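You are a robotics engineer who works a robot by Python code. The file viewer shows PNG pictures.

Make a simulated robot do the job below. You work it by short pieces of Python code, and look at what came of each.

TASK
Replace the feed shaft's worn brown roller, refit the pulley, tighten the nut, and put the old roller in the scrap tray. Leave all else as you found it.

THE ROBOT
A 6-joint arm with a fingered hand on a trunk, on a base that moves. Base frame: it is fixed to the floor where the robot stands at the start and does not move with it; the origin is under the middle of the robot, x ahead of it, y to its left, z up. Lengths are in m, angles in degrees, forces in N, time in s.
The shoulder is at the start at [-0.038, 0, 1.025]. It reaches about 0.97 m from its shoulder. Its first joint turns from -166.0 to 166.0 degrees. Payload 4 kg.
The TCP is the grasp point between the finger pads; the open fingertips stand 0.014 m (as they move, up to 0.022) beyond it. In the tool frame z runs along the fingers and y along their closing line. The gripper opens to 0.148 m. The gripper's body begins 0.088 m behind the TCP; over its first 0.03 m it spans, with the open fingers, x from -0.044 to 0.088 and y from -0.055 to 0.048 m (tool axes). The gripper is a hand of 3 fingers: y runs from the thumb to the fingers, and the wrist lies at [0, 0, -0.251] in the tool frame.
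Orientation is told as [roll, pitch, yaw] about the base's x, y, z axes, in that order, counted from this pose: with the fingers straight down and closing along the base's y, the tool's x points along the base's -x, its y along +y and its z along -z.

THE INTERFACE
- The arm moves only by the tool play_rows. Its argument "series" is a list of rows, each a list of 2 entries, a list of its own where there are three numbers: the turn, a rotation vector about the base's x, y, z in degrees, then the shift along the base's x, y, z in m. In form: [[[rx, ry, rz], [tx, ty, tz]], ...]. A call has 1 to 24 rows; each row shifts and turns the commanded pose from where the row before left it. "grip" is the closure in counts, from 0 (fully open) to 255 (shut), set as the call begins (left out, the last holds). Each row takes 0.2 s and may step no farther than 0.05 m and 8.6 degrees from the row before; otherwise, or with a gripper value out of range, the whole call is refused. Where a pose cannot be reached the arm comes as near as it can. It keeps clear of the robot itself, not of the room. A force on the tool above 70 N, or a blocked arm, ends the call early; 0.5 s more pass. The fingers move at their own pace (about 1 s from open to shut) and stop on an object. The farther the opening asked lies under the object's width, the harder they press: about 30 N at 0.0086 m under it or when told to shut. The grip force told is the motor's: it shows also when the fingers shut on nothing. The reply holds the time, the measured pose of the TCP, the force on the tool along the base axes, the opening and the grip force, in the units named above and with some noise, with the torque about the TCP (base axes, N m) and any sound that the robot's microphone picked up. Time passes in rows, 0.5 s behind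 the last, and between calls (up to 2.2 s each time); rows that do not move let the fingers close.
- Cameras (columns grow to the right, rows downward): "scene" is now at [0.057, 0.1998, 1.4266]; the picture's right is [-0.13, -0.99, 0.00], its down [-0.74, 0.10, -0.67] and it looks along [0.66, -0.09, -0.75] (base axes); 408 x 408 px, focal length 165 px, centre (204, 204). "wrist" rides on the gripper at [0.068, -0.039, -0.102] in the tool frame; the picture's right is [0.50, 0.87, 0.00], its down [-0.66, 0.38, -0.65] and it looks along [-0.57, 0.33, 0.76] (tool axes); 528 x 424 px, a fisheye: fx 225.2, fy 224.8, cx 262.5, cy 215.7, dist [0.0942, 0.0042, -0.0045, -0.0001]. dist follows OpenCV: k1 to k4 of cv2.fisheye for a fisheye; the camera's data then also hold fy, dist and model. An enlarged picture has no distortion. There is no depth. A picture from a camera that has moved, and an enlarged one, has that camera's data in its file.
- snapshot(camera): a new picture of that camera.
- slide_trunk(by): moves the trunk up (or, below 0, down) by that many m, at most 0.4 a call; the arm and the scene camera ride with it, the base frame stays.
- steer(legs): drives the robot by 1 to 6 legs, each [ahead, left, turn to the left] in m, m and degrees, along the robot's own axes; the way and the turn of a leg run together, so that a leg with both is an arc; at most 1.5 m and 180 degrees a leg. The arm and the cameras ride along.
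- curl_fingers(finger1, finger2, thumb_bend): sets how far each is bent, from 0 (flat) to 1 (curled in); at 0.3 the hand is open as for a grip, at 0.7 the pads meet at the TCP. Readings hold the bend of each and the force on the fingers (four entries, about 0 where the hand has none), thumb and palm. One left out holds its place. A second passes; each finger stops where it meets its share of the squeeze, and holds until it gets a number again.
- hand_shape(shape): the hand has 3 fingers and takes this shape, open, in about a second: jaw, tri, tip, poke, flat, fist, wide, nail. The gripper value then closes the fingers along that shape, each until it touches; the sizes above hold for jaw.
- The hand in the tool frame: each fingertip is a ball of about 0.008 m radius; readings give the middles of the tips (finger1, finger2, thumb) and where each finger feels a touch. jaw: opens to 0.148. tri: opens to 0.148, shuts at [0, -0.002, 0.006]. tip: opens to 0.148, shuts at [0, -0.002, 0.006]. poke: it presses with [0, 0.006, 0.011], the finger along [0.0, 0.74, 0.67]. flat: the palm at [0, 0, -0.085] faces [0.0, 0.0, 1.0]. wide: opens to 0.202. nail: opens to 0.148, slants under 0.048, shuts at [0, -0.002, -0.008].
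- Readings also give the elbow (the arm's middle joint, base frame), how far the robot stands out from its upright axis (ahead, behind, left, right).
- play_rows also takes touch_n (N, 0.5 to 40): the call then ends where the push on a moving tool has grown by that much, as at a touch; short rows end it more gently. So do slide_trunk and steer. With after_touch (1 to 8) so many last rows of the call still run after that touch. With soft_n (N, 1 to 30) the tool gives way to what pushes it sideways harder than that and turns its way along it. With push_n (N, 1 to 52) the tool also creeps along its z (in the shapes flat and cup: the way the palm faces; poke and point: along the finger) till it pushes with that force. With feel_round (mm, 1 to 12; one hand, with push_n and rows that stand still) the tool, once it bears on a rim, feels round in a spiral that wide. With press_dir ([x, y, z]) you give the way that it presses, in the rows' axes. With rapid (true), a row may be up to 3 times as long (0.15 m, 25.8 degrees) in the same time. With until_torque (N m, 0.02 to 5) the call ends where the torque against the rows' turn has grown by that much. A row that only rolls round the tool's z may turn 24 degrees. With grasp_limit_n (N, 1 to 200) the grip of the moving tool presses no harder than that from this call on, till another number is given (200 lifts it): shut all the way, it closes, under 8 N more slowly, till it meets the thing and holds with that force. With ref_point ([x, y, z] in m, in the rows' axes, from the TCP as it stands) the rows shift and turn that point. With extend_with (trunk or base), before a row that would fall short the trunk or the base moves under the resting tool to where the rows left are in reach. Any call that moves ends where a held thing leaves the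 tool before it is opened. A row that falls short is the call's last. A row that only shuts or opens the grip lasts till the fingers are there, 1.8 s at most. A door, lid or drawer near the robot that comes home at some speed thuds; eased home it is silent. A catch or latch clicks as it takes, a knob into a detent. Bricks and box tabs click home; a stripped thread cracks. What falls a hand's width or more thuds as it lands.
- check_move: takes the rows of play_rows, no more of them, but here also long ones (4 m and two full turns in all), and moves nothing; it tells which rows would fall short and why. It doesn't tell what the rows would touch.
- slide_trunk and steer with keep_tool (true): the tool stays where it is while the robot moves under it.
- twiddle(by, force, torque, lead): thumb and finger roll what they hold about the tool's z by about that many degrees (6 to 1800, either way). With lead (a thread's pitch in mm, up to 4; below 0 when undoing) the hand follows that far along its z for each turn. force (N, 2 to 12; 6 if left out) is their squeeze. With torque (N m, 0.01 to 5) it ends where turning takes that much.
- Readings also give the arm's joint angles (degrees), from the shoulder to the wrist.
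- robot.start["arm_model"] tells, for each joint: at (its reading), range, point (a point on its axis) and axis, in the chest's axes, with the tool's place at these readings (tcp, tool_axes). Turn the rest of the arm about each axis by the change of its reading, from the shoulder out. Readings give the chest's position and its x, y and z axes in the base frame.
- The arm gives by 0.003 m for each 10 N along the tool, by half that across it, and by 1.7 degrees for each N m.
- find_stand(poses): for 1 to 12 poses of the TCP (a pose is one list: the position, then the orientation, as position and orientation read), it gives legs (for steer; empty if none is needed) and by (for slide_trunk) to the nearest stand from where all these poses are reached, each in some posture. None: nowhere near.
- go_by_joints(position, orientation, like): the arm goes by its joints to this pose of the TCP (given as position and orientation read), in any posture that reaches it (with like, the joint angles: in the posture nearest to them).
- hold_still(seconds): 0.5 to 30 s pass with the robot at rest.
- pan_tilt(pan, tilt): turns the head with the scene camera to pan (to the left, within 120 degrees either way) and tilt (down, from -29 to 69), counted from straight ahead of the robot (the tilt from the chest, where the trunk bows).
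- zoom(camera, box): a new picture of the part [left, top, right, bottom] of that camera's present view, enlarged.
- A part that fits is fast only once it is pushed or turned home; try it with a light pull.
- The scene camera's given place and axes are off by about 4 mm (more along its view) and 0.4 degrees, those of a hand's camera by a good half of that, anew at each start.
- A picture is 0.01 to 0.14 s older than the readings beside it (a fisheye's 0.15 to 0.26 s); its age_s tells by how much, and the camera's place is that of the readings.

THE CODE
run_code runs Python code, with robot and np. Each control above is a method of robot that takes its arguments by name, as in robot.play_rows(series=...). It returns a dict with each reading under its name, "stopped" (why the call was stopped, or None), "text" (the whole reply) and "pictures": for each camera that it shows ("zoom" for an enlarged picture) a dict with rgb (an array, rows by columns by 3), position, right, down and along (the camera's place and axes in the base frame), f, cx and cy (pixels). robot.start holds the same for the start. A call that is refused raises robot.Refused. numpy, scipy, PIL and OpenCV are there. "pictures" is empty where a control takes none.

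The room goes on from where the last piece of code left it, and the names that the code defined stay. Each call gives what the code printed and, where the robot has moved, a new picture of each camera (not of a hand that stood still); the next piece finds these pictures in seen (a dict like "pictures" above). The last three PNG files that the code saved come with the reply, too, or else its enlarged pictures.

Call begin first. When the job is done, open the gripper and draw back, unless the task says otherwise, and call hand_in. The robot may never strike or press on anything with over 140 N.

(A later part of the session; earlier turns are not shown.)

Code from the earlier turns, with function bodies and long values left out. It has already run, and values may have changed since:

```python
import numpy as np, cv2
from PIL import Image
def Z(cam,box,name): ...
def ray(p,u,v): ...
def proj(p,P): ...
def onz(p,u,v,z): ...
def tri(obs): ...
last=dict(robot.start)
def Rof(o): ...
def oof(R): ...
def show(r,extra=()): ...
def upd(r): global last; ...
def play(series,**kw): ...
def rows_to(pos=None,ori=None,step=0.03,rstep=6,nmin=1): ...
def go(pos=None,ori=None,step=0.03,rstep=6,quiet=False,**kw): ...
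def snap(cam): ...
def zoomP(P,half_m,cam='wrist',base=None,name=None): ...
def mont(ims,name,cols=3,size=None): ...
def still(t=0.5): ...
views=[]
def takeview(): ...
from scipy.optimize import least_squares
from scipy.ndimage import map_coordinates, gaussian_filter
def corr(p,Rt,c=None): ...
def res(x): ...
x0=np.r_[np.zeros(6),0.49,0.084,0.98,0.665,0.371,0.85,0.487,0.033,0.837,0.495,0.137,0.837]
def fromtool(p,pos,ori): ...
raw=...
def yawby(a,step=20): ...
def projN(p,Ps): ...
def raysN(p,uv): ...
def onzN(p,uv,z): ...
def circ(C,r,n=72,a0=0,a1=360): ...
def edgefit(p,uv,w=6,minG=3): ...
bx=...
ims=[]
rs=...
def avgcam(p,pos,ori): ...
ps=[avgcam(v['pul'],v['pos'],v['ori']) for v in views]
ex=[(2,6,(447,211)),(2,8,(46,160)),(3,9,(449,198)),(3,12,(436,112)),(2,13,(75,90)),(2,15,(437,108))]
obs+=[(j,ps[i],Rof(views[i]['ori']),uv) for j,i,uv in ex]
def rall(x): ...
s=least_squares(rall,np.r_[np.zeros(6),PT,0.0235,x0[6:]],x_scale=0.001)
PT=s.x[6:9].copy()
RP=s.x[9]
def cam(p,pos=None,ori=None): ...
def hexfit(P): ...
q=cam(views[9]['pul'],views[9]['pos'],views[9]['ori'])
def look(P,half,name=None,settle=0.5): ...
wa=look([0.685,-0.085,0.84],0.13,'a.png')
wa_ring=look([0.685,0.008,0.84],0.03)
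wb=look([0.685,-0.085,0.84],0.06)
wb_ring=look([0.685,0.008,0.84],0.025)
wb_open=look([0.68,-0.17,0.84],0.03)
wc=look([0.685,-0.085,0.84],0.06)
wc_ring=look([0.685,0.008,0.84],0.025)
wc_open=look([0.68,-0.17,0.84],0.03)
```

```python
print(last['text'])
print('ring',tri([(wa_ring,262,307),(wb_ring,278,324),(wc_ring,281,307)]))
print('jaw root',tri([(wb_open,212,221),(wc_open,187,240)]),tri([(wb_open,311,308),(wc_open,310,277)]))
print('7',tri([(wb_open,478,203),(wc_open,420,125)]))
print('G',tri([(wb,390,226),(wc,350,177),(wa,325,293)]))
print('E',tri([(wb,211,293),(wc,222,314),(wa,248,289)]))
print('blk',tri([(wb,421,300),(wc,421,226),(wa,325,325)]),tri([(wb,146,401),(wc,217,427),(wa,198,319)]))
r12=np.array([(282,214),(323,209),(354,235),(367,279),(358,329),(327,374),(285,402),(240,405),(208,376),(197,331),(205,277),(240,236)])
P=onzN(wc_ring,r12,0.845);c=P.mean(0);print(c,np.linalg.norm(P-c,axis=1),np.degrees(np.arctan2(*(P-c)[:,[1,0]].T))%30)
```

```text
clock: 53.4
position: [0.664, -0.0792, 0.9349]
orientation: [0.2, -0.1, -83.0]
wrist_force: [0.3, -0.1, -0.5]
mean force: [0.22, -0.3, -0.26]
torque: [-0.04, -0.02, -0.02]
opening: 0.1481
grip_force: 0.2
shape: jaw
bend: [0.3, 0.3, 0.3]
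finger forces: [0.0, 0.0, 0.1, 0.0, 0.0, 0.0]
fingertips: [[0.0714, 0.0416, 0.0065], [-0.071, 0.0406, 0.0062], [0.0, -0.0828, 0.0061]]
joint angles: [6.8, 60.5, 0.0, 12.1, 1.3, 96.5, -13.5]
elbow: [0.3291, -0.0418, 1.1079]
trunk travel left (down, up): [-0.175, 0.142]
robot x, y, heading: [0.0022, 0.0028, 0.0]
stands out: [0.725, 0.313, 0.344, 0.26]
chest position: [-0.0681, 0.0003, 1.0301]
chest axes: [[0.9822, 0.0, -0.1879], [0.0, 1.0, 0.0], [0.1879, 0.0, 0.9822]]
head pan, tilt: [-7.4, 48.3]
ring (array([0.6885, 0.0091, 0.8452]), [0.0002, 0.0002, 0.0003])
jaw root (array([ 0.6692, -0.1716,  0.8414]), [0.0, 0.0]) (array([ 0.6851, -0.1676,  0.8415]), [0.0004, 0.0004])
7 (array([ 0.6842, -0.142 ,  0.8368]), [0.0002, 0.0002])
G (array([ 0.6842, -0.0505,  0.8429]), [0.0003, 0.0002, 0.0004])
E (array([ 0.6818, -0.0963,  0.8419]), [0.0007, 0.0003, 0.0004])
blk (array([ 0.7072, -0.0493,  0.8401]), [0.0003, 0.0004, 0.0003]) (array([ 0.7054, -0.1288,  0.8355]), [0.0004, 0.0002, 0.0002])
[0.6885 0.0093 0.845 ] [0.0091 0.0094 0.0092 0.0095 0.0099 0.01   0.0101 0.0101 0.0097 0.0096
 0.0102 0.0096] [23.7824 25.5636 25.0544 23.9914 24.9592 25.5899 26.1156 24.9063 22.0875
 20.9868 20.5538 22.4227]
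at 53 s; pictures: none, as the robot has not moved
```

```python
go([0.58,-0.03,1.06],[0,0,-90])
poses=[[0.683,-0.085,0.835,0,0,-90],[0.683,-0.085,0.95,0,0,-90],[0.663,0.371,0.835,0,0,0],[0.663,0.371,0.95,0,0,0],[0.4935,0.088,1.05,0,0,0],[0.4935,0.088,0.92,0,0,0],[0.4935,-0.01,0.97,0,0,-90],[0.52,-0.10,0.85,0,0,0]]
r=robot.find_stand(poses=poses);print(r['text'])
print(robot.check_move(series=rows_to([0.683,-0.085,0.835],[0,0,-90],step=0.05))['text'])
print(robot.check_move(series=rows_to([0.663,0.371,0.835],[0,0,0],step=0.05))['text'])
print(last['text'])
```

```text
{'clock': 55.1, 'position': [0.578, -0.0323, 1.0614], 'orientation': [0.0, -0.3, -89.7], 'wrist_force': [-0.3, -0.1, 0.0], 'torque': [0.0, -0.02, -0.03], 'opening': 0.1481, 'grip_force': 0.1, 'stopped': None}
legs: [[0.225, 0.075, 0.0]]
by: 0.0
would fall short: row 6 (row 6: the arm is stretched; short by 0.019 m and 0.0 degrees; the last pose is in reach with the trunk moved by 0.05 m; with extend_with the robot looks for a place from which the rows are in reach)
fingertips at the last pose, as now bent (base frame): [[0.726, -0.011, 0.827], [0.725, -0.153, 0.826], [0.603, -0.082, 0.827]]
would fall short: row 10, 11, 12, 13, 14, 15 (row 10: the arm is stretched; short by 0.013 m and 2.0 degrees; no clear posture reaches the last pose from here; it does with the base 0.2 m ahead and 0.0 to the left; with extend_with the robot looks for a place from which the rows are in reach)
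fingertips at the last pose, as now bent (base frame): [[0.594, 0.416, 0.827], [0.736, 0.415, 0.826], [0.665, 0.292, 0.827]]
clock: 55.1
position: [0.578, -0.0323, 1.0614]
orientation: [0.0, -0.3, -89.7]
wrist_force: [-0.3, -0.1, 0.0]
torque: [0.0, -0.02, -0.03]
opening: 0.1481
grip_force: 0.1
shape: jaw
bend: [0.3, 0.3, 0.3]
finger forces: [0.1, 0.1, 0.0, 0.1, 0.0, 0.1]
fingertips: [[0.0714, 0.0416, 0.0065], [-0.071, 0.0406, 0.0062], [0.0, -0.0828, 0.0061]]
joint angles: [3.1, 29.4, 0.0, 51.7, 0.4, 88.1, -3.4]
elbow: [0.2321, -0.013, 1.2871]
joints allow a turn about the tool's z of: [170.0, -170.0]
trunk travel left (down, up): [-0.175, 0.142]
robot x, y, heading: [0.0022, 0.0028, 0.0]
stands out: [0.631, 0.313, 0.344, 0.26]
chest position: [-0.0679, 0.0005, 1.0302]
chest axes: [[0.9823, 0.0, -0.1874], [0.0, 1.0, -0.0001], [0.1874, 0.0001, 0.9823]]
head pan, tilt: [-7.4, 48.3]
at 55 s; pictures: scene, wrist
```

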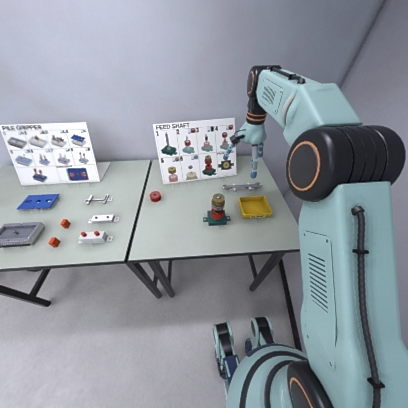

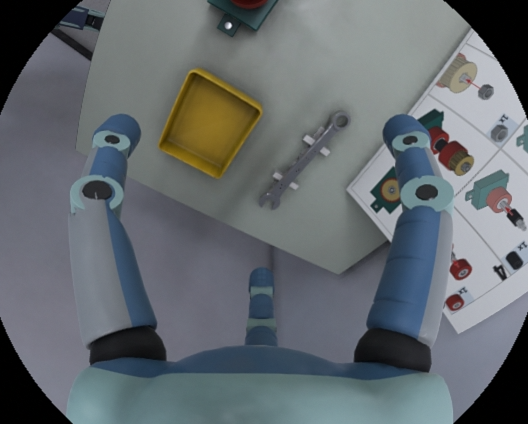

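```python
S1=snap('scene')
for z in (0.5,0.6,0.7,0.8): print('dome',z,onz(S1,270,344,z),onz(S1,240,361,z))
for z in (0,0.3,0.45): print('leg',z,onz(S1,222,322,z),onz(S1,262,317,z))
print('table legs',onz(S1,171,295,0),onz(S1,253,289,0))
print('edge',onz(S1,126,262,0.822),onz(S1,310,249,0.822))
Z('scene',[190,250,350,408],'a.png')
Image.fromarray(views[15]['full']['rgb']).resize((1056,848)).save('b.png')
f15=cam(views[15]['full'],views[15]['pos'],views[15]['ori'])
for X in ([0.1,0,0.6],[0.1,0,0.7],[0.1,0,0.8],[0.0,0,0.8],[0.2,0,0.5],[0.15,0,0.82]): print(X,proj(f15,X)*2,proj(S1,X))
```

```text
dome 0.5 [ 0.0414 -0.0835  0.5   ] [0.0067 0.0585 0.5   ]
dome 0.6 [ 0.0431 -0.0529  0.6   ] [0.0121 0.0737 0.6   ]
dome 0.7 [ 0.0447 -0.0223  0.7   ] [0.0175 0.089  0.7   ]
dome 0.8 [0.0464 0.0083 0.8   ] [0.0229 0.1043 0.8   ]
leg 0 [0.1907 0.0538 0.    ] [ 0.1824 -0.2377  0.    ]
leg 0.3 [0.1625 0.0846 0.3   ] [ 0.156  -0.1457  0.3   ]
leg 0.45 [0.1484 0.0999 0.45  ] [ 0.1428 -0.0996  0.45  ]
table legs [0.4104 0.4125 0.    ] [ 0.3695 -0.2336  0.    ]
edge [0.3401 0.4573 0.822 ] [ 0.3003 -0.2545  0.822 ]
[0.1, 0, 0.6] [445.2633 438.5089] [251.8392 327.841 ]
[0.1, 0, 0.7] [435.5753 486.1261] [257.917  324.9359]
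[0.1, 0, 0.8] [424.1118 545.4575] [265.763  321.1857]
[0.0, 0, 0.8] [398.4305 579.6528] [279.6267 365.7215]
[0.2, 0, 0.5] [479.9211 356.9532] [240.8145 304.6211]
[0.15, 0, 0.82] [437.325  538.7315] [261.6641 301.6104]
at 55 s; pictures: a.png, b.png
```

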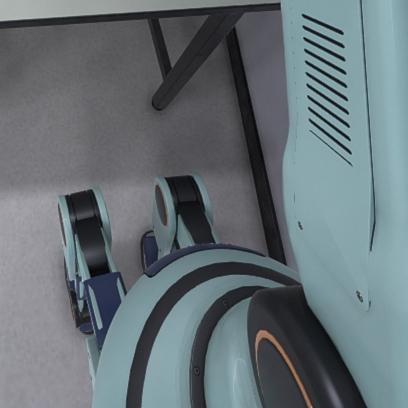

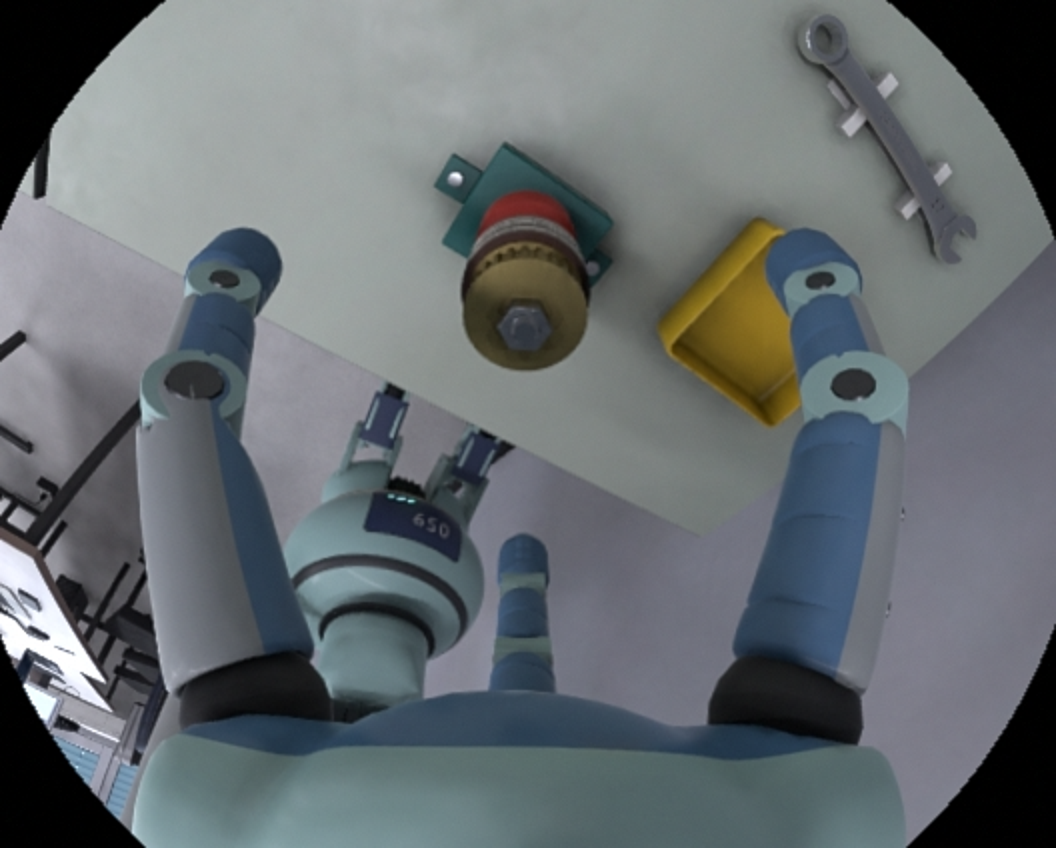

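```python
go([0.42,-0.03,1.12],[0,0,-90])
r=upd(robot.steer(legs=[[0.15,0.10,0]]));print(r['text'])
```

```text
{'clock': 56.8, 'position': [0.418, -0.0271, 1.1188], 'orientation': [0.0, 0.5, -90.2], 'wrist_force': [0.8, -0.2, 0.6], 'torque': [-0.04, 0.04, 0.0], 'opening': 0.1481, 'grip_force': 0.1, 'stopped': None}
clock: 58.6
position: [0.5732, 0.0673, 1.1173]
orientation: [-0.2, 0.4, -90.8]
wrist_force: [-0.3, 0.4, 0.7]
torque: [-0.04, 0.0, 0.02]
opening: 0.1481
grip_force: 0.0
shape: jaw
bend: [0.3, 0.3, 0.3]
finger forces: [0.0, 0.0, 0.0, 0.0, 0.0, 0.1]
fingertips: [[0.0714, 0.0416, 0.0065], [-0.071, 0.0406, 0.0062], [0.0, -0.0828, 0.0061]]
joint angles: [4.2, 0.8, 0.0, 87.1, 1.2, 81.5, -4.1]
elbow: [0.2295, 0.0949, 1.3823]
trunk travel left (down, up): [-0.175, 0.142]
robot x, y, heading: [0.1478, 0.0989, -0.4]
stands out: [0.473, 0.313, 0.344, 0.26]
chest position: [0.0854, 0.0977, 1.0299]
chest axes: [[0.9821, -0.0096, -0.1879], [0.0097, 1.0, -0.0002], [0.1879, -0.0017, 0.9822]]
head pan, tilt: [-7.4, 48.3]
at 59 s; pictures: scene, wrist
```

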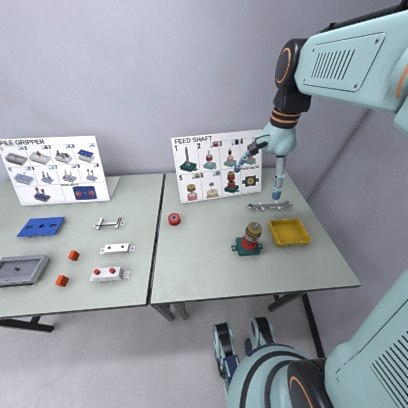

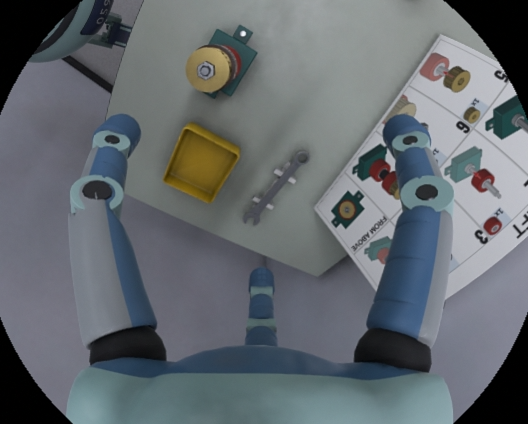

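```python
def fitcircle(p,C,r,ws=(25,10,4),fixz=False,fixr=True,a0=0,a1=360,draw=None,n=90):
    C=np.array(C,float)
    for w in ws:
        e=edgefit(p,projN(p,circ(C,r,n,a0,a1))-0.5,w=w)
        def f(y):
            z=C[2] if fixz else y[2]; rr=r if fixr else y[3]
            return np.r_[np.linalg.norm(onzN(p,e,z)[:,:2]-y[:2],axis=1)-rr,1e-3*(y[2]-C[2]),1e-3*(y[3]-r)]
        t=least_squares(f,np.r_[C,r],loss='cauchy',f_scale=2e-4 if w>6 else 1e-4,x_scale=1e-3)
        C=np.r_[t.x[:2],C[2] if fixz else t.x[2]]
        if not fixr: r=t.x[3]
    if draw is not None:
        im=p['rgb'].copy()
        for u in projN(p,circ(C,r,60)): cv2.circle(im,(int(u[0]),int(u[1])),1,(0,255,0),-1)
        draw.append(im)
    return C,r,np.median(np.abs(t.fun))*1000
ims=[]
go([0.4935,0.088,1.03],[0,0,-90])
for yaw in (-90,30,-30):
    go([0.4935,0.088,1.03],[0,0,yaw],rstep=8,quiet=True)
    p=look(PT,0.04); print(fitcircle(p,PT,RP,draw=ims),last['joint angles'])
mont(ims,'a.png')
```

```text
{'clock': 60.0, 'position': [0.4945, 0.085, 1.0288], 'orientation': [-0.1, 0.0, -90.1], 'wrist_force': [-0.7, 0.3, 0.3], 'torque': [0.02, 0.01, -0.01], 'opening': 0.1481, 'grip_force': 0.0, 'stopped': None}
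(array([0.4935, 0.0893, 0.9672]), np.float64(0.023364363004616688), np.float64(0.08571508555299534)) [1.0, -8.9, 0.0, 113.8, 0.1, 64.3, -1.6]
(array([0.4932, 0.0882, 0.966 ]), np.float64(0.023364363004616688), np.float64(0.023732900858781936)) [1.1, -8.7, 0.0, 113.6, 0.4, 64.4, -122.1]
(array([0.4935, 0.0877, 0.9663]), np.float64(0.023364363004616688), np.float64(0.035371406334399474)) [1.4, -9.2, 0.0, 114.4, 0.5, 63.9, -62.0]
at 67 s; pictures: scene, wrist, a.png
```

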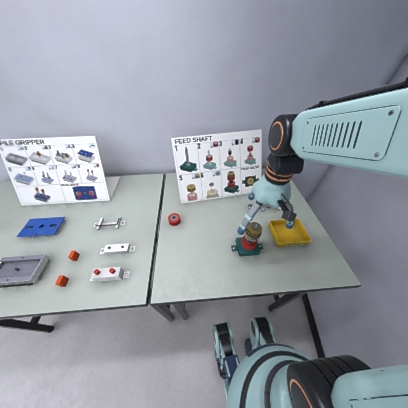

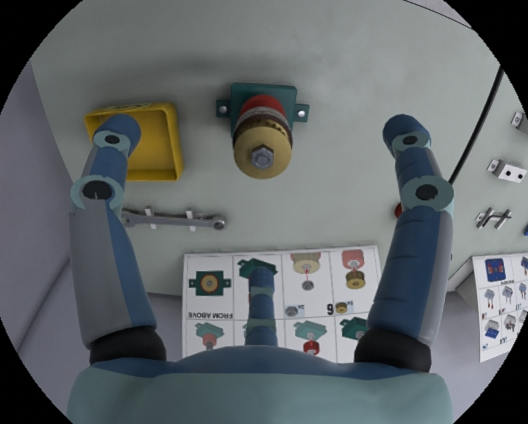

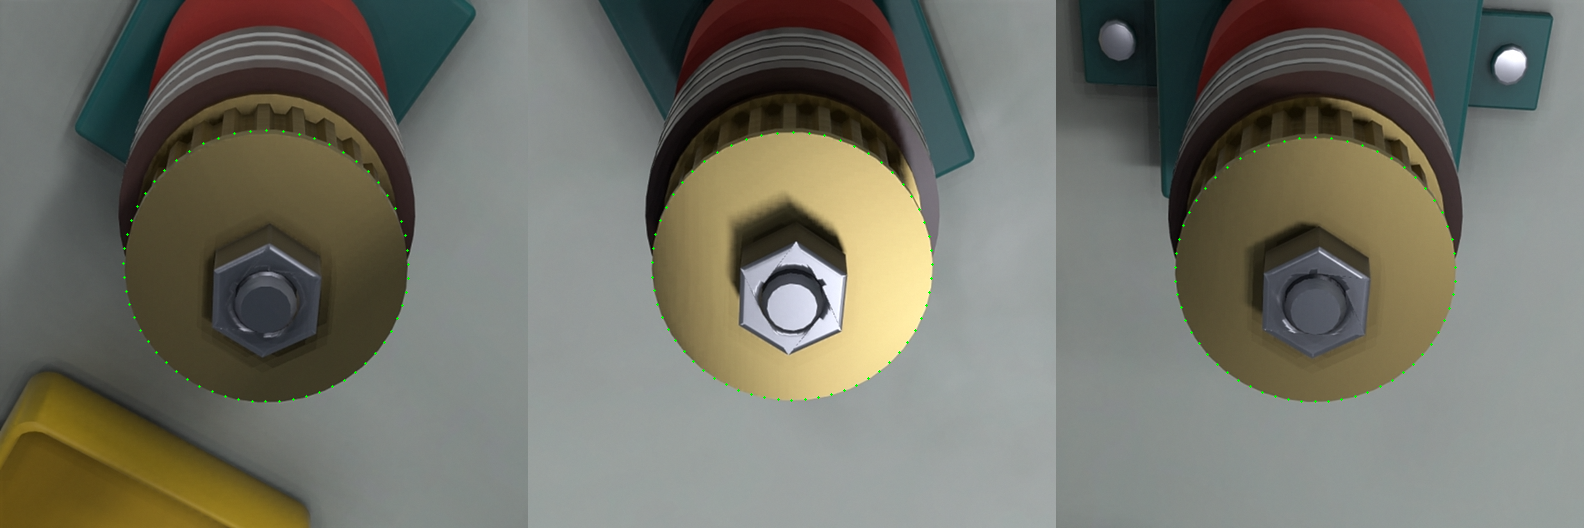

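```python
go([0.55,0.22,1.03],[0,0,-90],rstep=8)
Z0=[[0,0,0],[0,0,0]]
def grip(g,n=1,**kw): return play([Z0]*n,grip=int(g),**kw)
ims=[];ims2=[]
for shape in ('jaw','tip','nail'):
    upd(robot.hand_shape(shape=shape))
    for g in (0,100,150,170,190,210,230,245):
        r=grip(g); print(shape,g,r['opening'],r['bend'],r['fingertips'])
        if g==230:
            ims.append(zoomP(np.array(last['position'])+[0,0,0.04],0.08,cam='scene')); ims2.append(snap('wrist'))
mont(ims,'a.png',size=528);mont(ims2,'b.png')
r=upd(robot.hand_shape(shape='jaw'))
```

```text
{'clock': 69.5, 'position': [0.5496, 0.2216, 1.0284], 'orientation': [-0.4, 0.1, -89.9], 'wrist_force': [0.6, -0.3, -0.4], 'torque': [0.02, 0.0, -0.01], 'opening': 0.1481, 'grip_force': 0.1, 'stopped': None}
jaw 0 0.1481 [0.3, 0.3, 0.3] [[0.0714, 0.0416, 0.0065], [-0.071, 0.0406, 0.0062], [0.0, -0.0828, 0.0061]]
jaw 100 0.0901 [0.46, 0.46, 0.46] [[0.0456, 0.0264, 0.0061], [-0.0463, 0.0265, 0.0052], [-0.0005, -0.0534, 0.0064]]
jaw 150 0.0561 [0.57, 0.57, 0.54] [[0.029, 0.0163, 0.0042], [-0.029, 0.0164, 0.0048], [0.0005, -0.036, 0.0044]]
jaw 170 0.0479 [0.57, 0.57, 0.57] [[0.027, 0.0157, 0.0062], [-0.0274, 0.0165, 0.0065], [0.0006, -0.0325, 0.0062]]
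jaw 190 0.0368 [0.61, 0.61, 0.6] [[0.0213, 0.0126, 0.0051], [-0.0211, 0.0118, 0.0049], [0.0, -0.026, 0.0045]]
jaw 210 0.0246 [0.65, 0.66, 0.63] [[0.0145, 0.008, 0.0047], [-0.0151, 0.0088, 0.0044], [0.0003, -0.0184, 0.005]]
jaw 230 0.0146 [0.66, 0.67, 0.66] [[0.0128, 0.0085, 0.006], [-0.0137, 0.0081, 0.0049], [-0.0002, -0.0152, 0.0066]]
jaw 245 0.0071 [0.71, 0.71, 0.68] [[0.0057, 0.0033, 0.0034], [-0.0055, 0.003, 0.0031], [-0.0008, -0.0082, 0.0042]]
tip 0 0.1477 [0.3, 0.3, 0.3] [[0.0712, 0.0412, 0.0063], [-0.0707, 0.0411, 0.0063], [0.0003, -0.0822, 0.0056]]
tip 100 0.0907 [0.46, 0.46, 0.45] [[0.0458, 0.0263, 0.0064], [-0.045, 0.0257, 0.0063], [0.0, -0.054, 0.0056]]
tip 150 0.0599 [0.54, 0.54, 0.53] [[0.0325, 0.0192, 0.0064], [-0.0327, 0.0194, 0.0063], [0.0004, -0.0383, 0.0064]]
tip 170 0.0473 [0.57, 0.57, 0.57] [[0.0274, 0.0164, 0.0056], [-0.0274, 0.0165, 0.0057], [-0.0005, -0.0314, 0.0057]]
tip 190 0.038 [0.61, 0.61, 0.6] [[0.0221, 0.0134, 0.0048], [-0.022, 0.012, 0.0044], [-0.0002, -0.026, 0.0057]]
tip 210 0.0249 [0.64, 0.63, 0.64] [[0.0177, 0.0101, 0.0062], [-0.0177, 0.0114, 0.006], [-0.0007, -0.0207, 0.0061]]
tip 230 0.0146 [0.7, 0.7, 0.67] [[0.0083, 0.0058, 0.0025], [-0.0077, 0.0046, 0.0027], [0.0002, -0.0097, 0.0038]]
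tip 245 0.005 [0.69, 0.69, 0.68] [[0.0085, 0.0049, 0.0052], [-0.0085, 0.005, 0.0054], [-0.0001, -0.0097, 0.0058]]
nail 0 0.1472 [0.3, 0.3, 0.3] [[0.0708, 0.041, 0.0061], [-0.0717, 0.0416, 0.0056], [0.0003, -0.0817, 0.0063]]
nail 100 0.0904 [0.46, 0.46, 0.45] [[0.0464, 0.0257, 0.0056], [-0.0457, 0.0262, 0.0062], [0.0003, -0.0531, 0.0066]]
nail 150 0.0607 [0.57, 0.57, 0.47] [[0.0307, 0.0183, -0.0006], [-0.0295, 0.0163, -0.0012], [0.0001, -0.0363, -0.0005]]
nail 170 0.0477 [0.61, 0.61, 0.5] [[0.0264, 0.0161, -0.0085], [-0.0269, 0.0159, -0.0073], [0.0003, -0.032, -0.007]]
nail 190 0.0389 [0.64, 0.64, 0.53] [[0.0242, 0.0144, -0.0079], [-0.0241, 0.0146, -0.0074], [-0.0001, -0.026, -0.0086]]
nail 210 0.0254 [0.7, 0.69, 0.56] [[0.0165, 0.0105, -0.0091], [-0.0167, 0.01, -0.0089], [-0.0002, -0.0213, -0.0084]]
nail 230 0.014 [0.72, 0.73, 0.6] [[0.0124, 0.0068, -0.0091], [-0.0107, 0.0065, -0.0093], [-0.0001, -0.0148, -0.0085]]
nail 245 0.0052 [0.75, 0.75, 0.62] [[0.0074, 0.0042, -0.0101], [-0.0072, 0.0034, -0.0099], [-0.0002, -0.0095, -0.0095]]
at 99 s; pictures: scene, wrist, a.png, b.png
```

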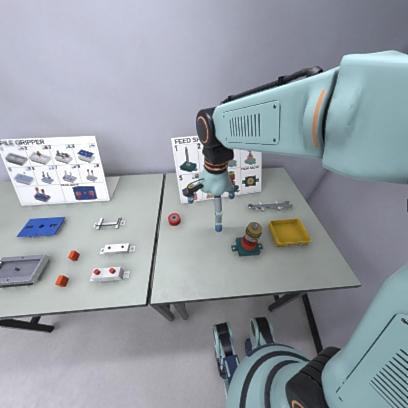

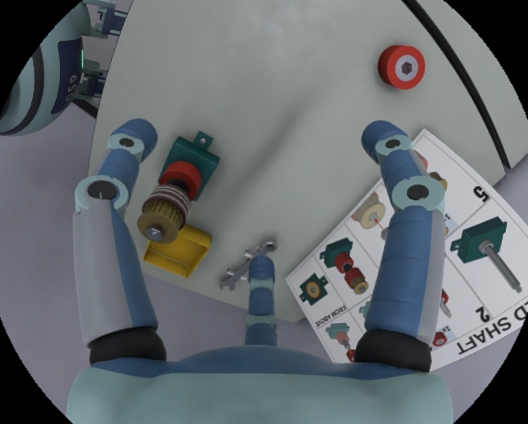

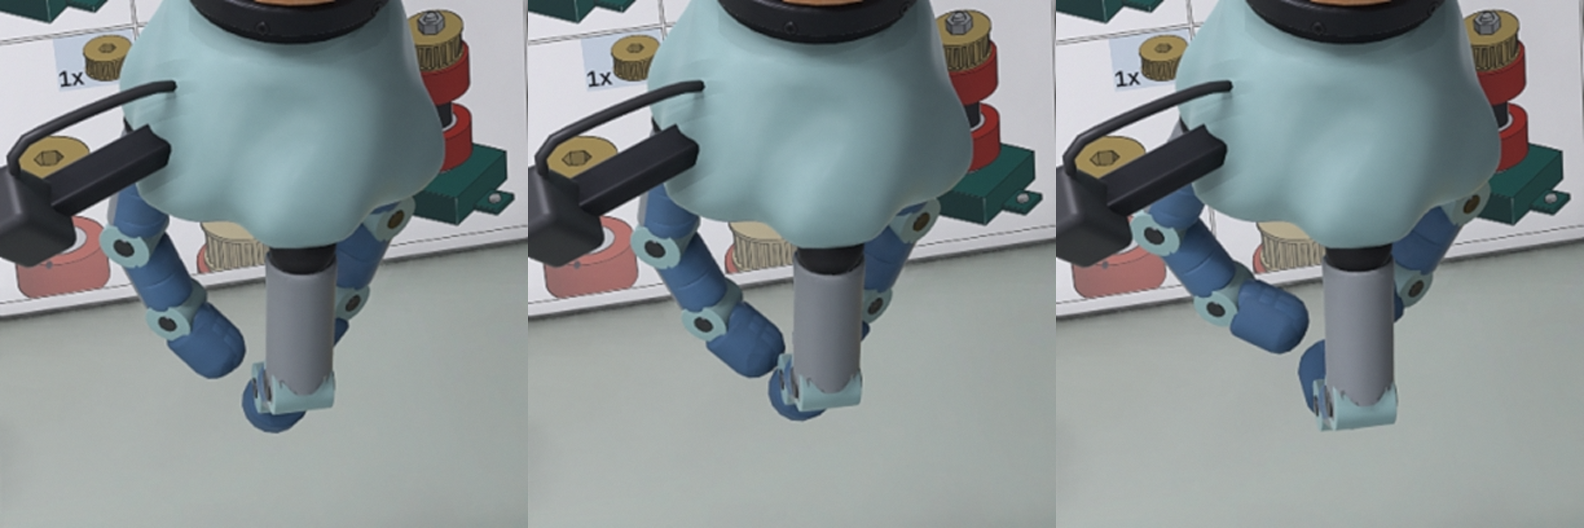

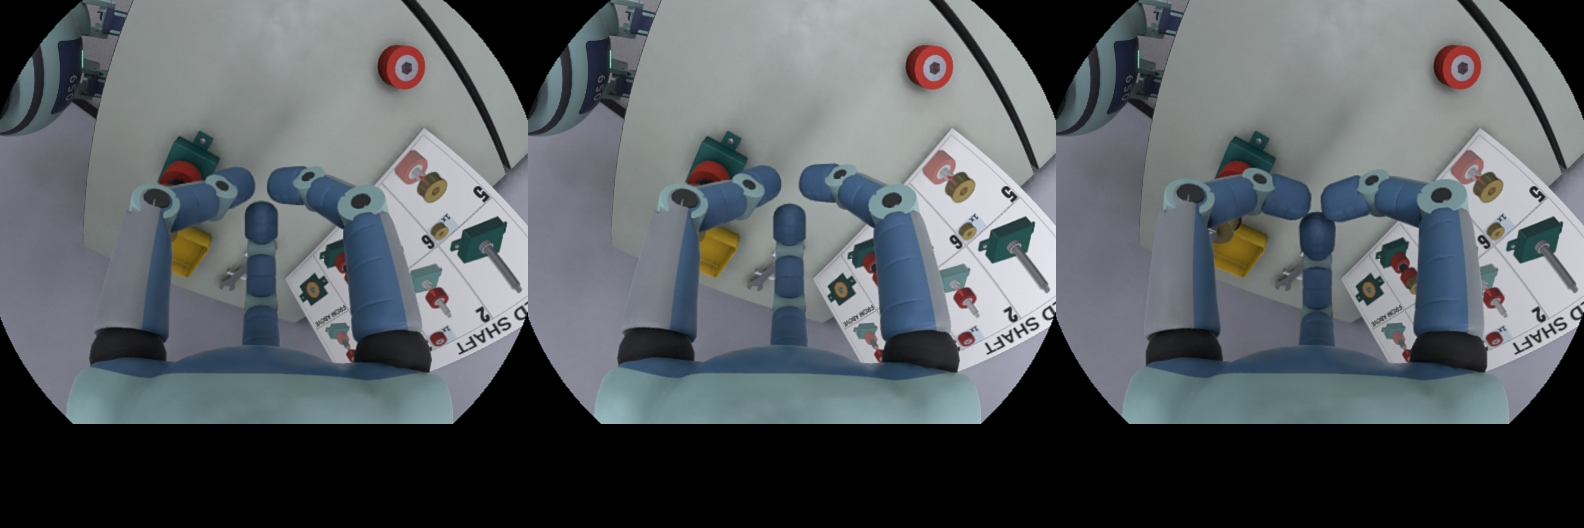

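```python
go([0.60,0.05,1.06],[0,0,-90],quiet=True)
go([0.68,-0.087,0.95],[0,0,-93.6],grip=185,quiet=True)
go([0.688,-0.087,0.90],[0,0,-30],rstep=8)
h1=look([0.683,-0.087,0.84],0.055)
go([0.688,-0.087,0.90],[0,0,-150],rstep=8)
h2=look([0.683,-0.087,0.84],0.055)
go([0.688,-0.087,0.88],[0,0,-93.6],rstep=8)
h3=look([0.683,-0.087,0.84],0.055)
mont([h1,h2,h3],'a.png',size=660)
```

```text
{'clock': 104.5, 'position': [0.6863, -0.0867, 0.9013], 'orientation': [0.0, 0.4, -30.1], 'wrist_force': [-0.1, -0.5, 1.0], 'torque': [0.01, -0.03, 0.01], 'opening': 0.0404, 'grip_force': 0.0, 'stopped': None}
{'clock': 108.4, 'position': [0.6882, -0.086, 0.8993], 'orientation': [0.1, -0.2, -150.1], 'wrist_force': [-0.4, 0.1, 1.1], 'torque': [0.0, 0.0, 0.0], 'opening': 0.0404, 'grip_force': 0.0, 'stopped': None}
{'clock': 110.8, 'position': [0.6886, -0.0877, 0.8804], 'orientation': [-0.2, 0.2, -93.6], 'wrist_force': [0.4, 0.6, -0.4], 'torque': [0.0, 0.0, -0.01], 'opening': 0.0404, 'grip_force': 0.0, 'stopped': None}
at 111 s; pictures: scene, wrist, a.png
```

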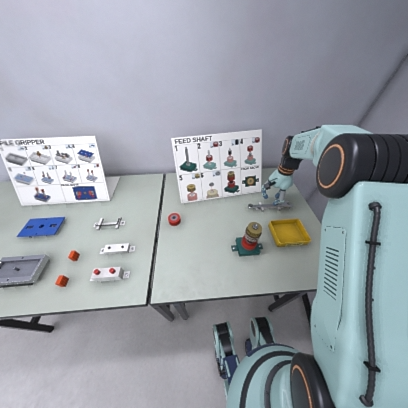

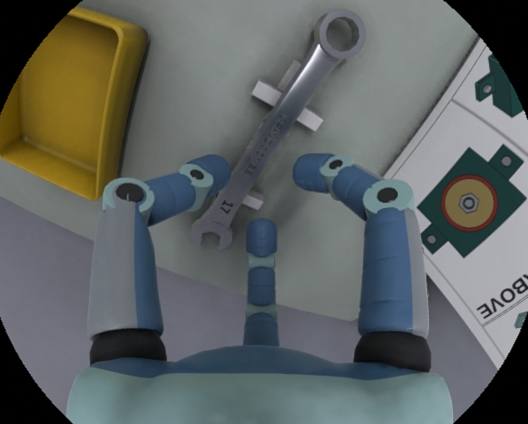

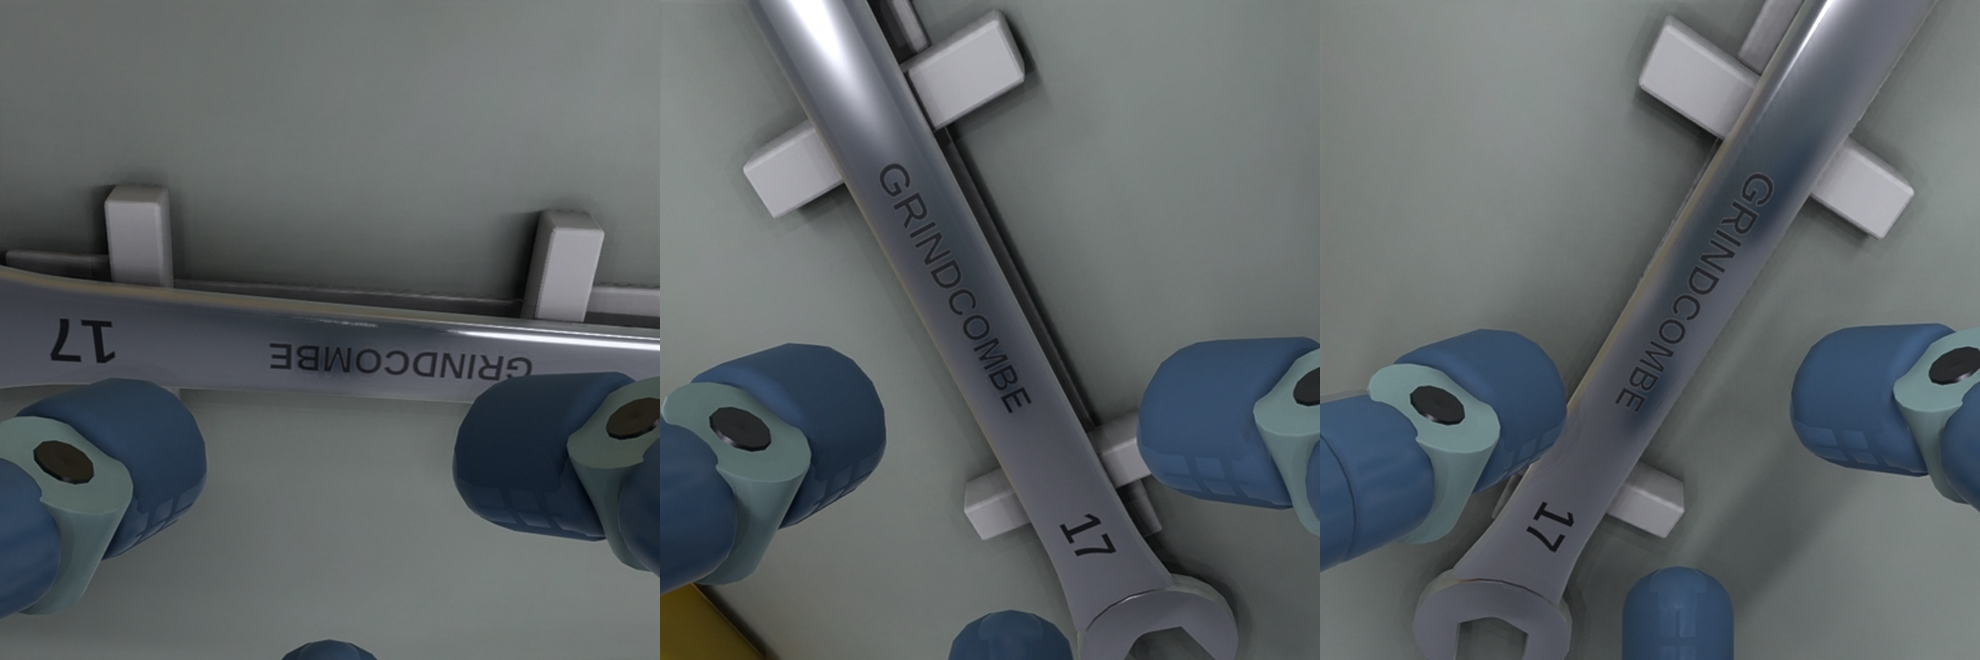

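```python
k=0.8
def T3(*a):
    return tri([(p,(u-660*i)*k,v*k) for i,(p,uv) in enumerate(zip((h1,h2,h3),a)) if uv is not None for u,v in [uv]])
print('E',T3((280,356),(1016,402),(1632,402)))
print('G',T3(None,(894,179),(1757,188)))
print('7 foot',T3((66,361),(1113,546),(1557,551)))
print('blk1 corner near-left',T3((603,230),(745,170),(1670,17)))
print('blk1 corner near-right',T3((551,227),(775,217),(1640,66)))
print('blk1 far right',T3(None,(1020,78),(1880,237)))
print('blk2 near-right',T3((106,207),(980,540),None))
for p,pts in ((h3,[(1753-1320,95),(1600-1320,352),(1812-1320,192),(1640-1320,462)]),(h2,[(846-660,180),(1000-660,450),(935-660,130),(1090-660,428)])):
    print(onzN(p,np.array(pts)*k,0.838))
hr=look([0.6885,0.009,0.845],0.02,'a.png',settle=0)
print(hr is None)
```

```text
E (array([ 0.6822, -0.0968,  0.8406]), [0.0006, 0.0001, 0.0006])
G (array([ 0.6849, -0.0511,  0.8403]), [0.0001, 0.0001])
7 foot (array([ 0.6829, -0.1378,  0.8416]), [0.001, 0.0005, 0.001])
blk1 corner near-left (array([ 0.6615, -0.0377,  0.8328]), [0.0002, 0.0007, 0.0007])
blk1 corner near-right (array([ 0.6606, -0.0465,  0.8318]), [0.0005, 0.0008, 0.0012])
blk1 far right (array([ 0.7099, -0.0495,  0.835 ]), [0.0002, 0.0002])
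blk2 near-right (array([ 0.6564, -0.1261,  0.8352]), [0.0004, 0.0004])
[[ 0.6778 -0.0399  0.838 ]
 [ 0.6733 -0.0913  0.838 ]
 [ 0.694  -0.0481  0.838 ]
 [ 0.6908 -0.1109  0.838 ]]
[[ 0.6772 -0.0475  0.838 ]
 [ 0.6731 -0.1061  0.838 ]
 [ 0.6944 -0.0485  0.838 ]
 [ 0.6916 -0.1107  0.838 ]]
False
at 111 s; pictures: a.png
```

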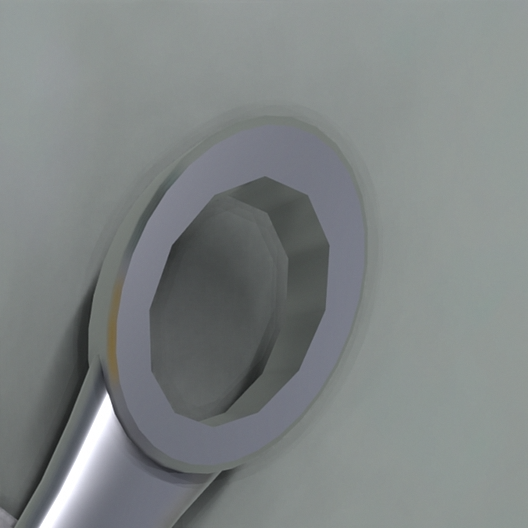

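```python
r12=np.array([(265,176),(308,196),(329,246),(326,308),(301,366),(261,408),(215,427),(176,413),(152,372),(150,313),(172,246),(216,195)])
P=onzN(hr,r12,0.8435);c=P.mean(0);print(c,np.linalg.norm(P-c,axis=1),np.degrees(np.arctan2(*(P-c)[:,[1,0]].T))%30)
print(tri([(hr,*projN(hr,[c])[0]),(wa_ring,262,307),(wb_ring,278,324)]))
go([0.6892,-0.085,0.862],[0,0,-93.5])
go([0.6892,-0.085,0.843],[0,0,-93.5],step=0.005,touch_n=4)
print(last['finger forces'],last['fingertips'])
h4=look([0.683,-0.085,0.84],0.055,'a.png')
```

```text
[0.6895 0.0093 0.8435] [0.0098 0.0097 0.0096 0.0097 0.0096 0.0095 0.0098 0.0098 0.0098 0.0097
 0.0098 0.0097] [26.9524 26.5968 26.6977 27.2652 28.1499 27.9697 26.953  27.24   27.6578
 28.2315 27.0084 25.9669]
(array([0.6894, 0.0094, 0.8437]), [0.0001, 0.0002, 0.0002])
{'clock': 112.1, 'position': [0.6909, -0.086, 0.8619], 'orientation': [-0.2, -0.3, -93.6], 'wrist_force': [0.2, -0.2, -0.1], 'torque': [-0.01, -0.01, -0.01], 'opening': 0.0405, 'grip_force': 0.0, 'stopped': None}
{'clock': 113.3, 'position': [0.6877, -0.0829, 0.8425], 'orientation': [0.4, 0.2, -93.8], 'wrist_force': [-0.7, -0.4, 0.3], 'torque': [-0.01, 0.01, -0.01], 'opening': 0.0405, 'grip_force': 0.0, 'stopped': None}
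[0.0, 0.1, 0.1, 0.0, 0.0, 0.0] [[0.0249, 0.0137, 0.0063], [-0.0239, 0.0145, 0.0056], [0.0, -0.0279, 0.0053]]
at 114 s; pictures: scene, wrist, a.png
```

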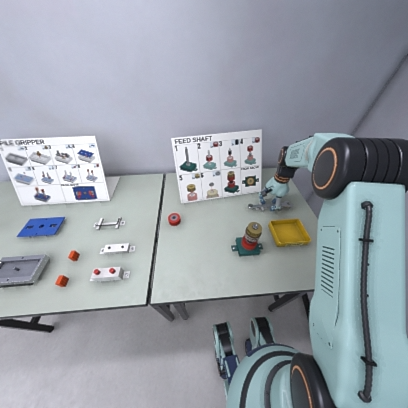

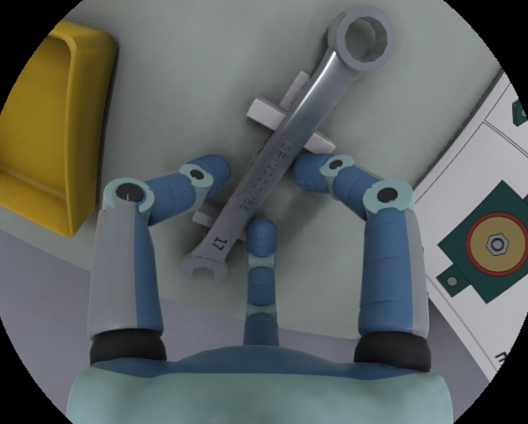

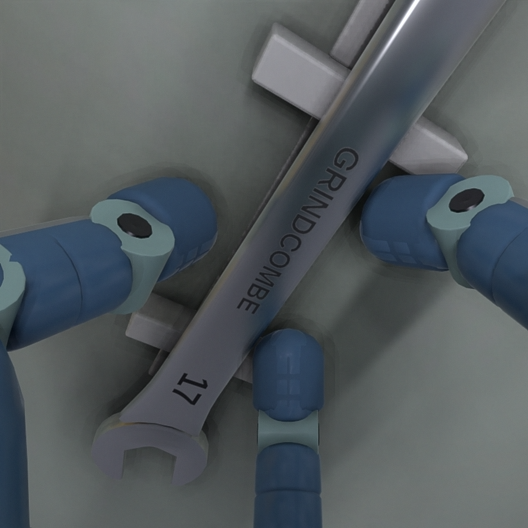

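```python
go([0.6887,-0.085,0.843],[0,0,-93.3])
WGRASP=(list(last['position']),list(last['orientation']))
r=grip(255,n=3);show(r,['finger forces','fingertips','bend'])
h5=look([0.683,-0.085,0.84],0.055,'a.png'); show(last,['mean force','fingertips'])
```

```text
{'clock': 114.3, 'position': [0.6905, -0.0866, 0.843], 'orientation': [-0.2, 0.2, -93.2], 'wrist_force': [-0.3, -1.0, 0.0], 'torque': [-0.01, 0.0, 0.0], 'opening': 0.0405, 'grip_force': 0.0, 'stopped': None}
{'clock': 116.0, 'position': [0.6902, -0.0863, 0.8435], 'orientation': [-0.1, 0.2, -93.2], 'wrist_force': [-0.4, 0.3, 0.9], 'torque': [0.01, 0.01, 0.0], 'opening': 0.0224, 'grip_force': 29.8, 'stopped': None, 'finger forces': [0.1, 0.1, 0.0, 0.0, 28.1, 0.0], 'fingertips': [[0.0044, 0.0077, 0.002], [-0.0075, 0.007, 0.0027], [-0.0008, -0.0183, 0.0048]], 'bend': [0.72, 0.71, 0.62]}
{'clock': 116.5, 'position': [0.6877, -0.0858, 0.8446], 'orientation': [-0.1, 0.2, -93.2], 'wrist_force': [-1.0, 0.0, 0.5], 'torque': [-0.05, 0.0, 0.01], 'opening': 0.0224, 'grip_force': 30.1, 'stopped': None, 'mean force': [-0.49, 0.43, 1.12], 'fingertips': [[0.0037, 0.0074, 0.0031], [-0.0069, 0.0081, 0.0022], [-0.0006, -0.0185, 0.0031]]}
at 117 s; pictures: scene, wrist, a.png
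```

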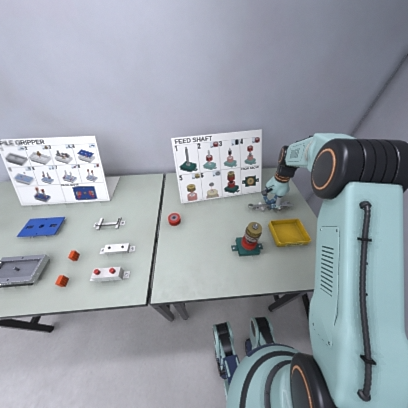

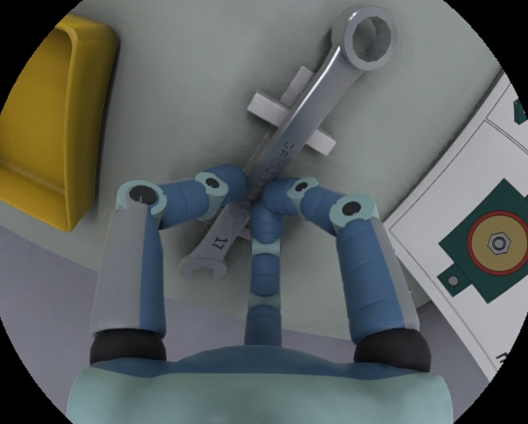

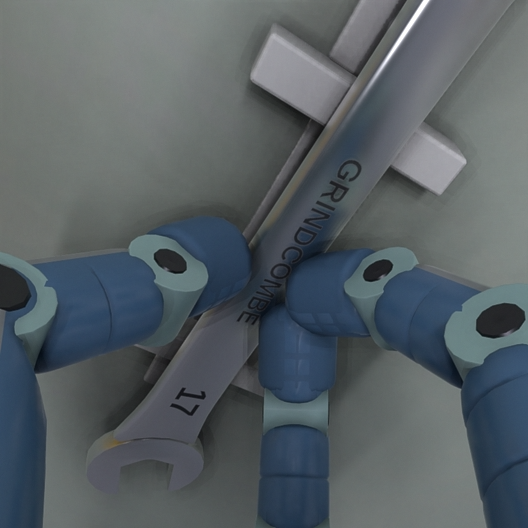

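```python
print(last['text'])
a=zoomP([0.683,-0.085,0.84],0.06,cam='scene')
b=look([0.683,-0.085,0.84],0.025,settle=0)
c=look([0.6885,0.009,0.845],0.02,settle=0)
mont([a,b,c],'a.png',size=600)
```

```text
clock: 116.5
position: [0.6877, -0.0858, 0.8446]
orientation: [-0.1, 0.2, -93.2]
wrist_force: [-1.0, 0.0, 0.5]
mean force: [-0.49, 0.43, 1.12]
torque: [-0.05, 0.0, 0.01]
opening: 0.0224
grip_force: 30.1
shape: jaw
bend: [0.71, 0.71, 0.62]
finger forces: [0.0, 0.0, 0.1, 0.0, 28.4, 0.1]
fingertips: [[0.0037, 0.0074, 0.0031], [-0.0069, 0.0081, 0.0022], [-0.0006, -0.0185, 0.0031]]
touch: [-, -, [-0.0001, -0.0149, 0.0046]]
joint angles: [18.0, 35.8, 0.0, 78.0, 4.2, 56.1, -17.4]
elbow: [0.3984, 0.0159, 1.2572]
trunk travel left (down, up): [-0.175, 0.142]
robot x, y, heading: [0.1483, 0.0992, -0.4]
stands out: [0.593, 0.313, 0.344, 0.26]
chest position: [0.0855, 0.0978, 1.0299]
chest axes: [[0.9822, -0.0095, -0.1875], [0.0097, 1.0, 0.0], [0.1875, -0.0018, 0.9823]]
head pan, tilt: [-7.4, 48.3]
at 117 s; pictures: a.png
```

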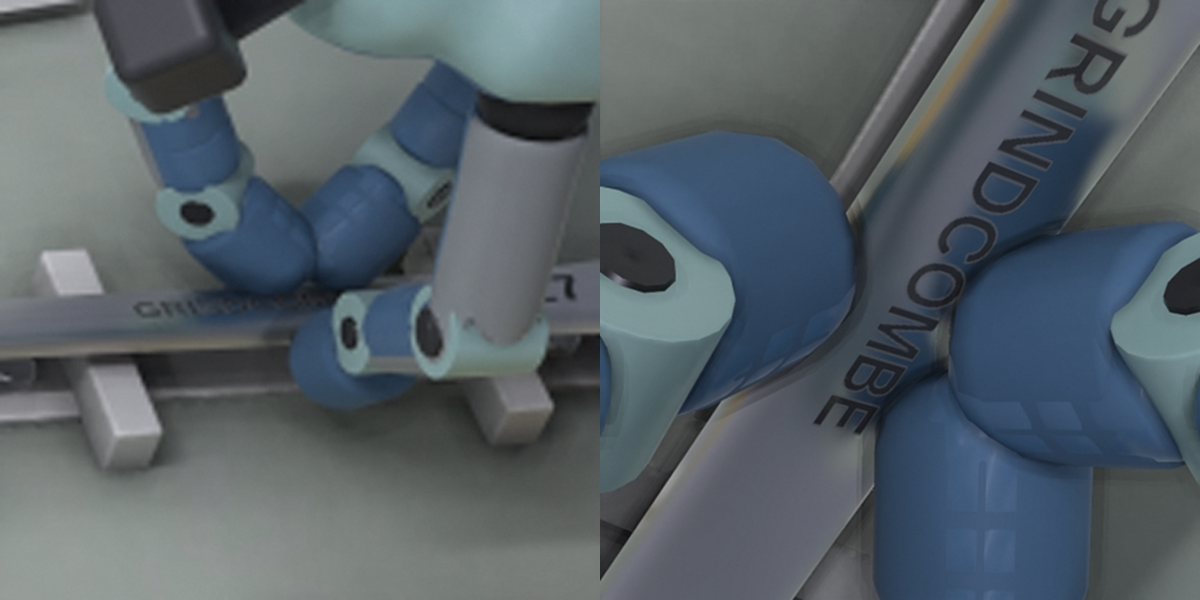

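```python
for g in (225,212,200,188):
    r=grip(g);print(g,r['opening'],r['grip_force'],r['finger forces'],r['fingertips'])
ims=[look([0.683,-0.085,0.84],0.055)]
show(last)
for g in (205,213,219):
    r=grip(g);print(g,r['opening'],r['grip_force'],r['finger forces'],r['fingertips'],r.get('touch'),r['position'],r['wrist_force'])
    ims.append(look([0.683,-0.085,0.84],0.055))
mont(ims,'a.png',cols=2)
```

```text
225 0.0216 17.9 [0.0, 0.1, 0.0, 0.1, 18.3, 0.0] [[0.0046, 0.0067, 0.003], [-0.0071, 0.0084, 0.0031], [-0.0004, -0.0185, 0.0031]]
212 0.0252 0.1 [0.4, 0.3, 0.0, 0.0, 1.0, 0.1] [[0.013, 0.0097, 0.0051], [-0.0149, 0.0099, 0.0051], [0.0001, -0.0213, 0.0059]]
200 0.031 0.0 [0.0, 0.0, 0.1, 0.0, 0.0, 0.1] [[0.022, 0.0123, 0.0062], [-0.0208, 0.0122, 0.0058], [-0.0001, -0.0236, 0.0067]]
188 0.0371 0.0 [0.0, 0.0, 0.0, 0.0, 0.1, 0.0] [[0.0239, 0.0128, 0.0055], [-0.0232, 0.0137, 0.006], [0.0006, -0.0269, 0.0058]]
{'clock': 119.8, 'position': [0.6879, -0.0859, 0.8442], 'orientation': [-0.1, 0.2, -93.2], 'wrist_force': [0.1, 0.5, -0.3], 'torque': [0.02, -0.02, -0.01], 'opening': 0.0369, 'grip_force': 0.1, 'stopped': None}
205 0.0265 4.3 [3.8, 3.4, 0.0, 0.0, 7.6, 0.2] [[0.0065, 0.0069, -0.0001], [-0.0063, 0.0061, -0.0011], [-0.0003, -0.0141, 0.0021]] [[0.0042, 0.0017, 0.0052], [-0.0045, 0.0024, 0.0043], [-0.0019, -0.0134, 0.0092]] [0.6896, -0.085, 0.8451] [0.4, 0.8, 5.0]
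213 0.0256 4.9 [0.8, 0.7, 0.0, 0.0, 4.2, 0.0] [[0.0135, 0.0098, 0.0036], [-0.0141, 0.0079, 0.0037], [-0.0003, -0.0179, 0.004]] [[0.0147, 0.0033, 0.0092], [-0.0138, 0.0031, 0.0091], [0.0, -0.0143, 0.0088]] [0.6892, -0.0851, 0.845] [-0.9, 0.3, 5.6]
219 0.0256 5.0 [1.3, 1.5, 0.0, 0.0, 3.9, 0.1] [[0.0125, 0.0082, 0.0041], [-0.0122, 0.008, 0.0036], [0.0001, -0.0177, 0.0039]] [[0.0112, 0.0021, 0.0088], [-0.0116, 0.0033, 0.0088], [0.0003, -0.0141, 0.0095]] [0.6894, -0.0851, 0.8451] [-0.6, -0.4, 5.4]
at 123 s; pictures: scene, wrist, a.png
```

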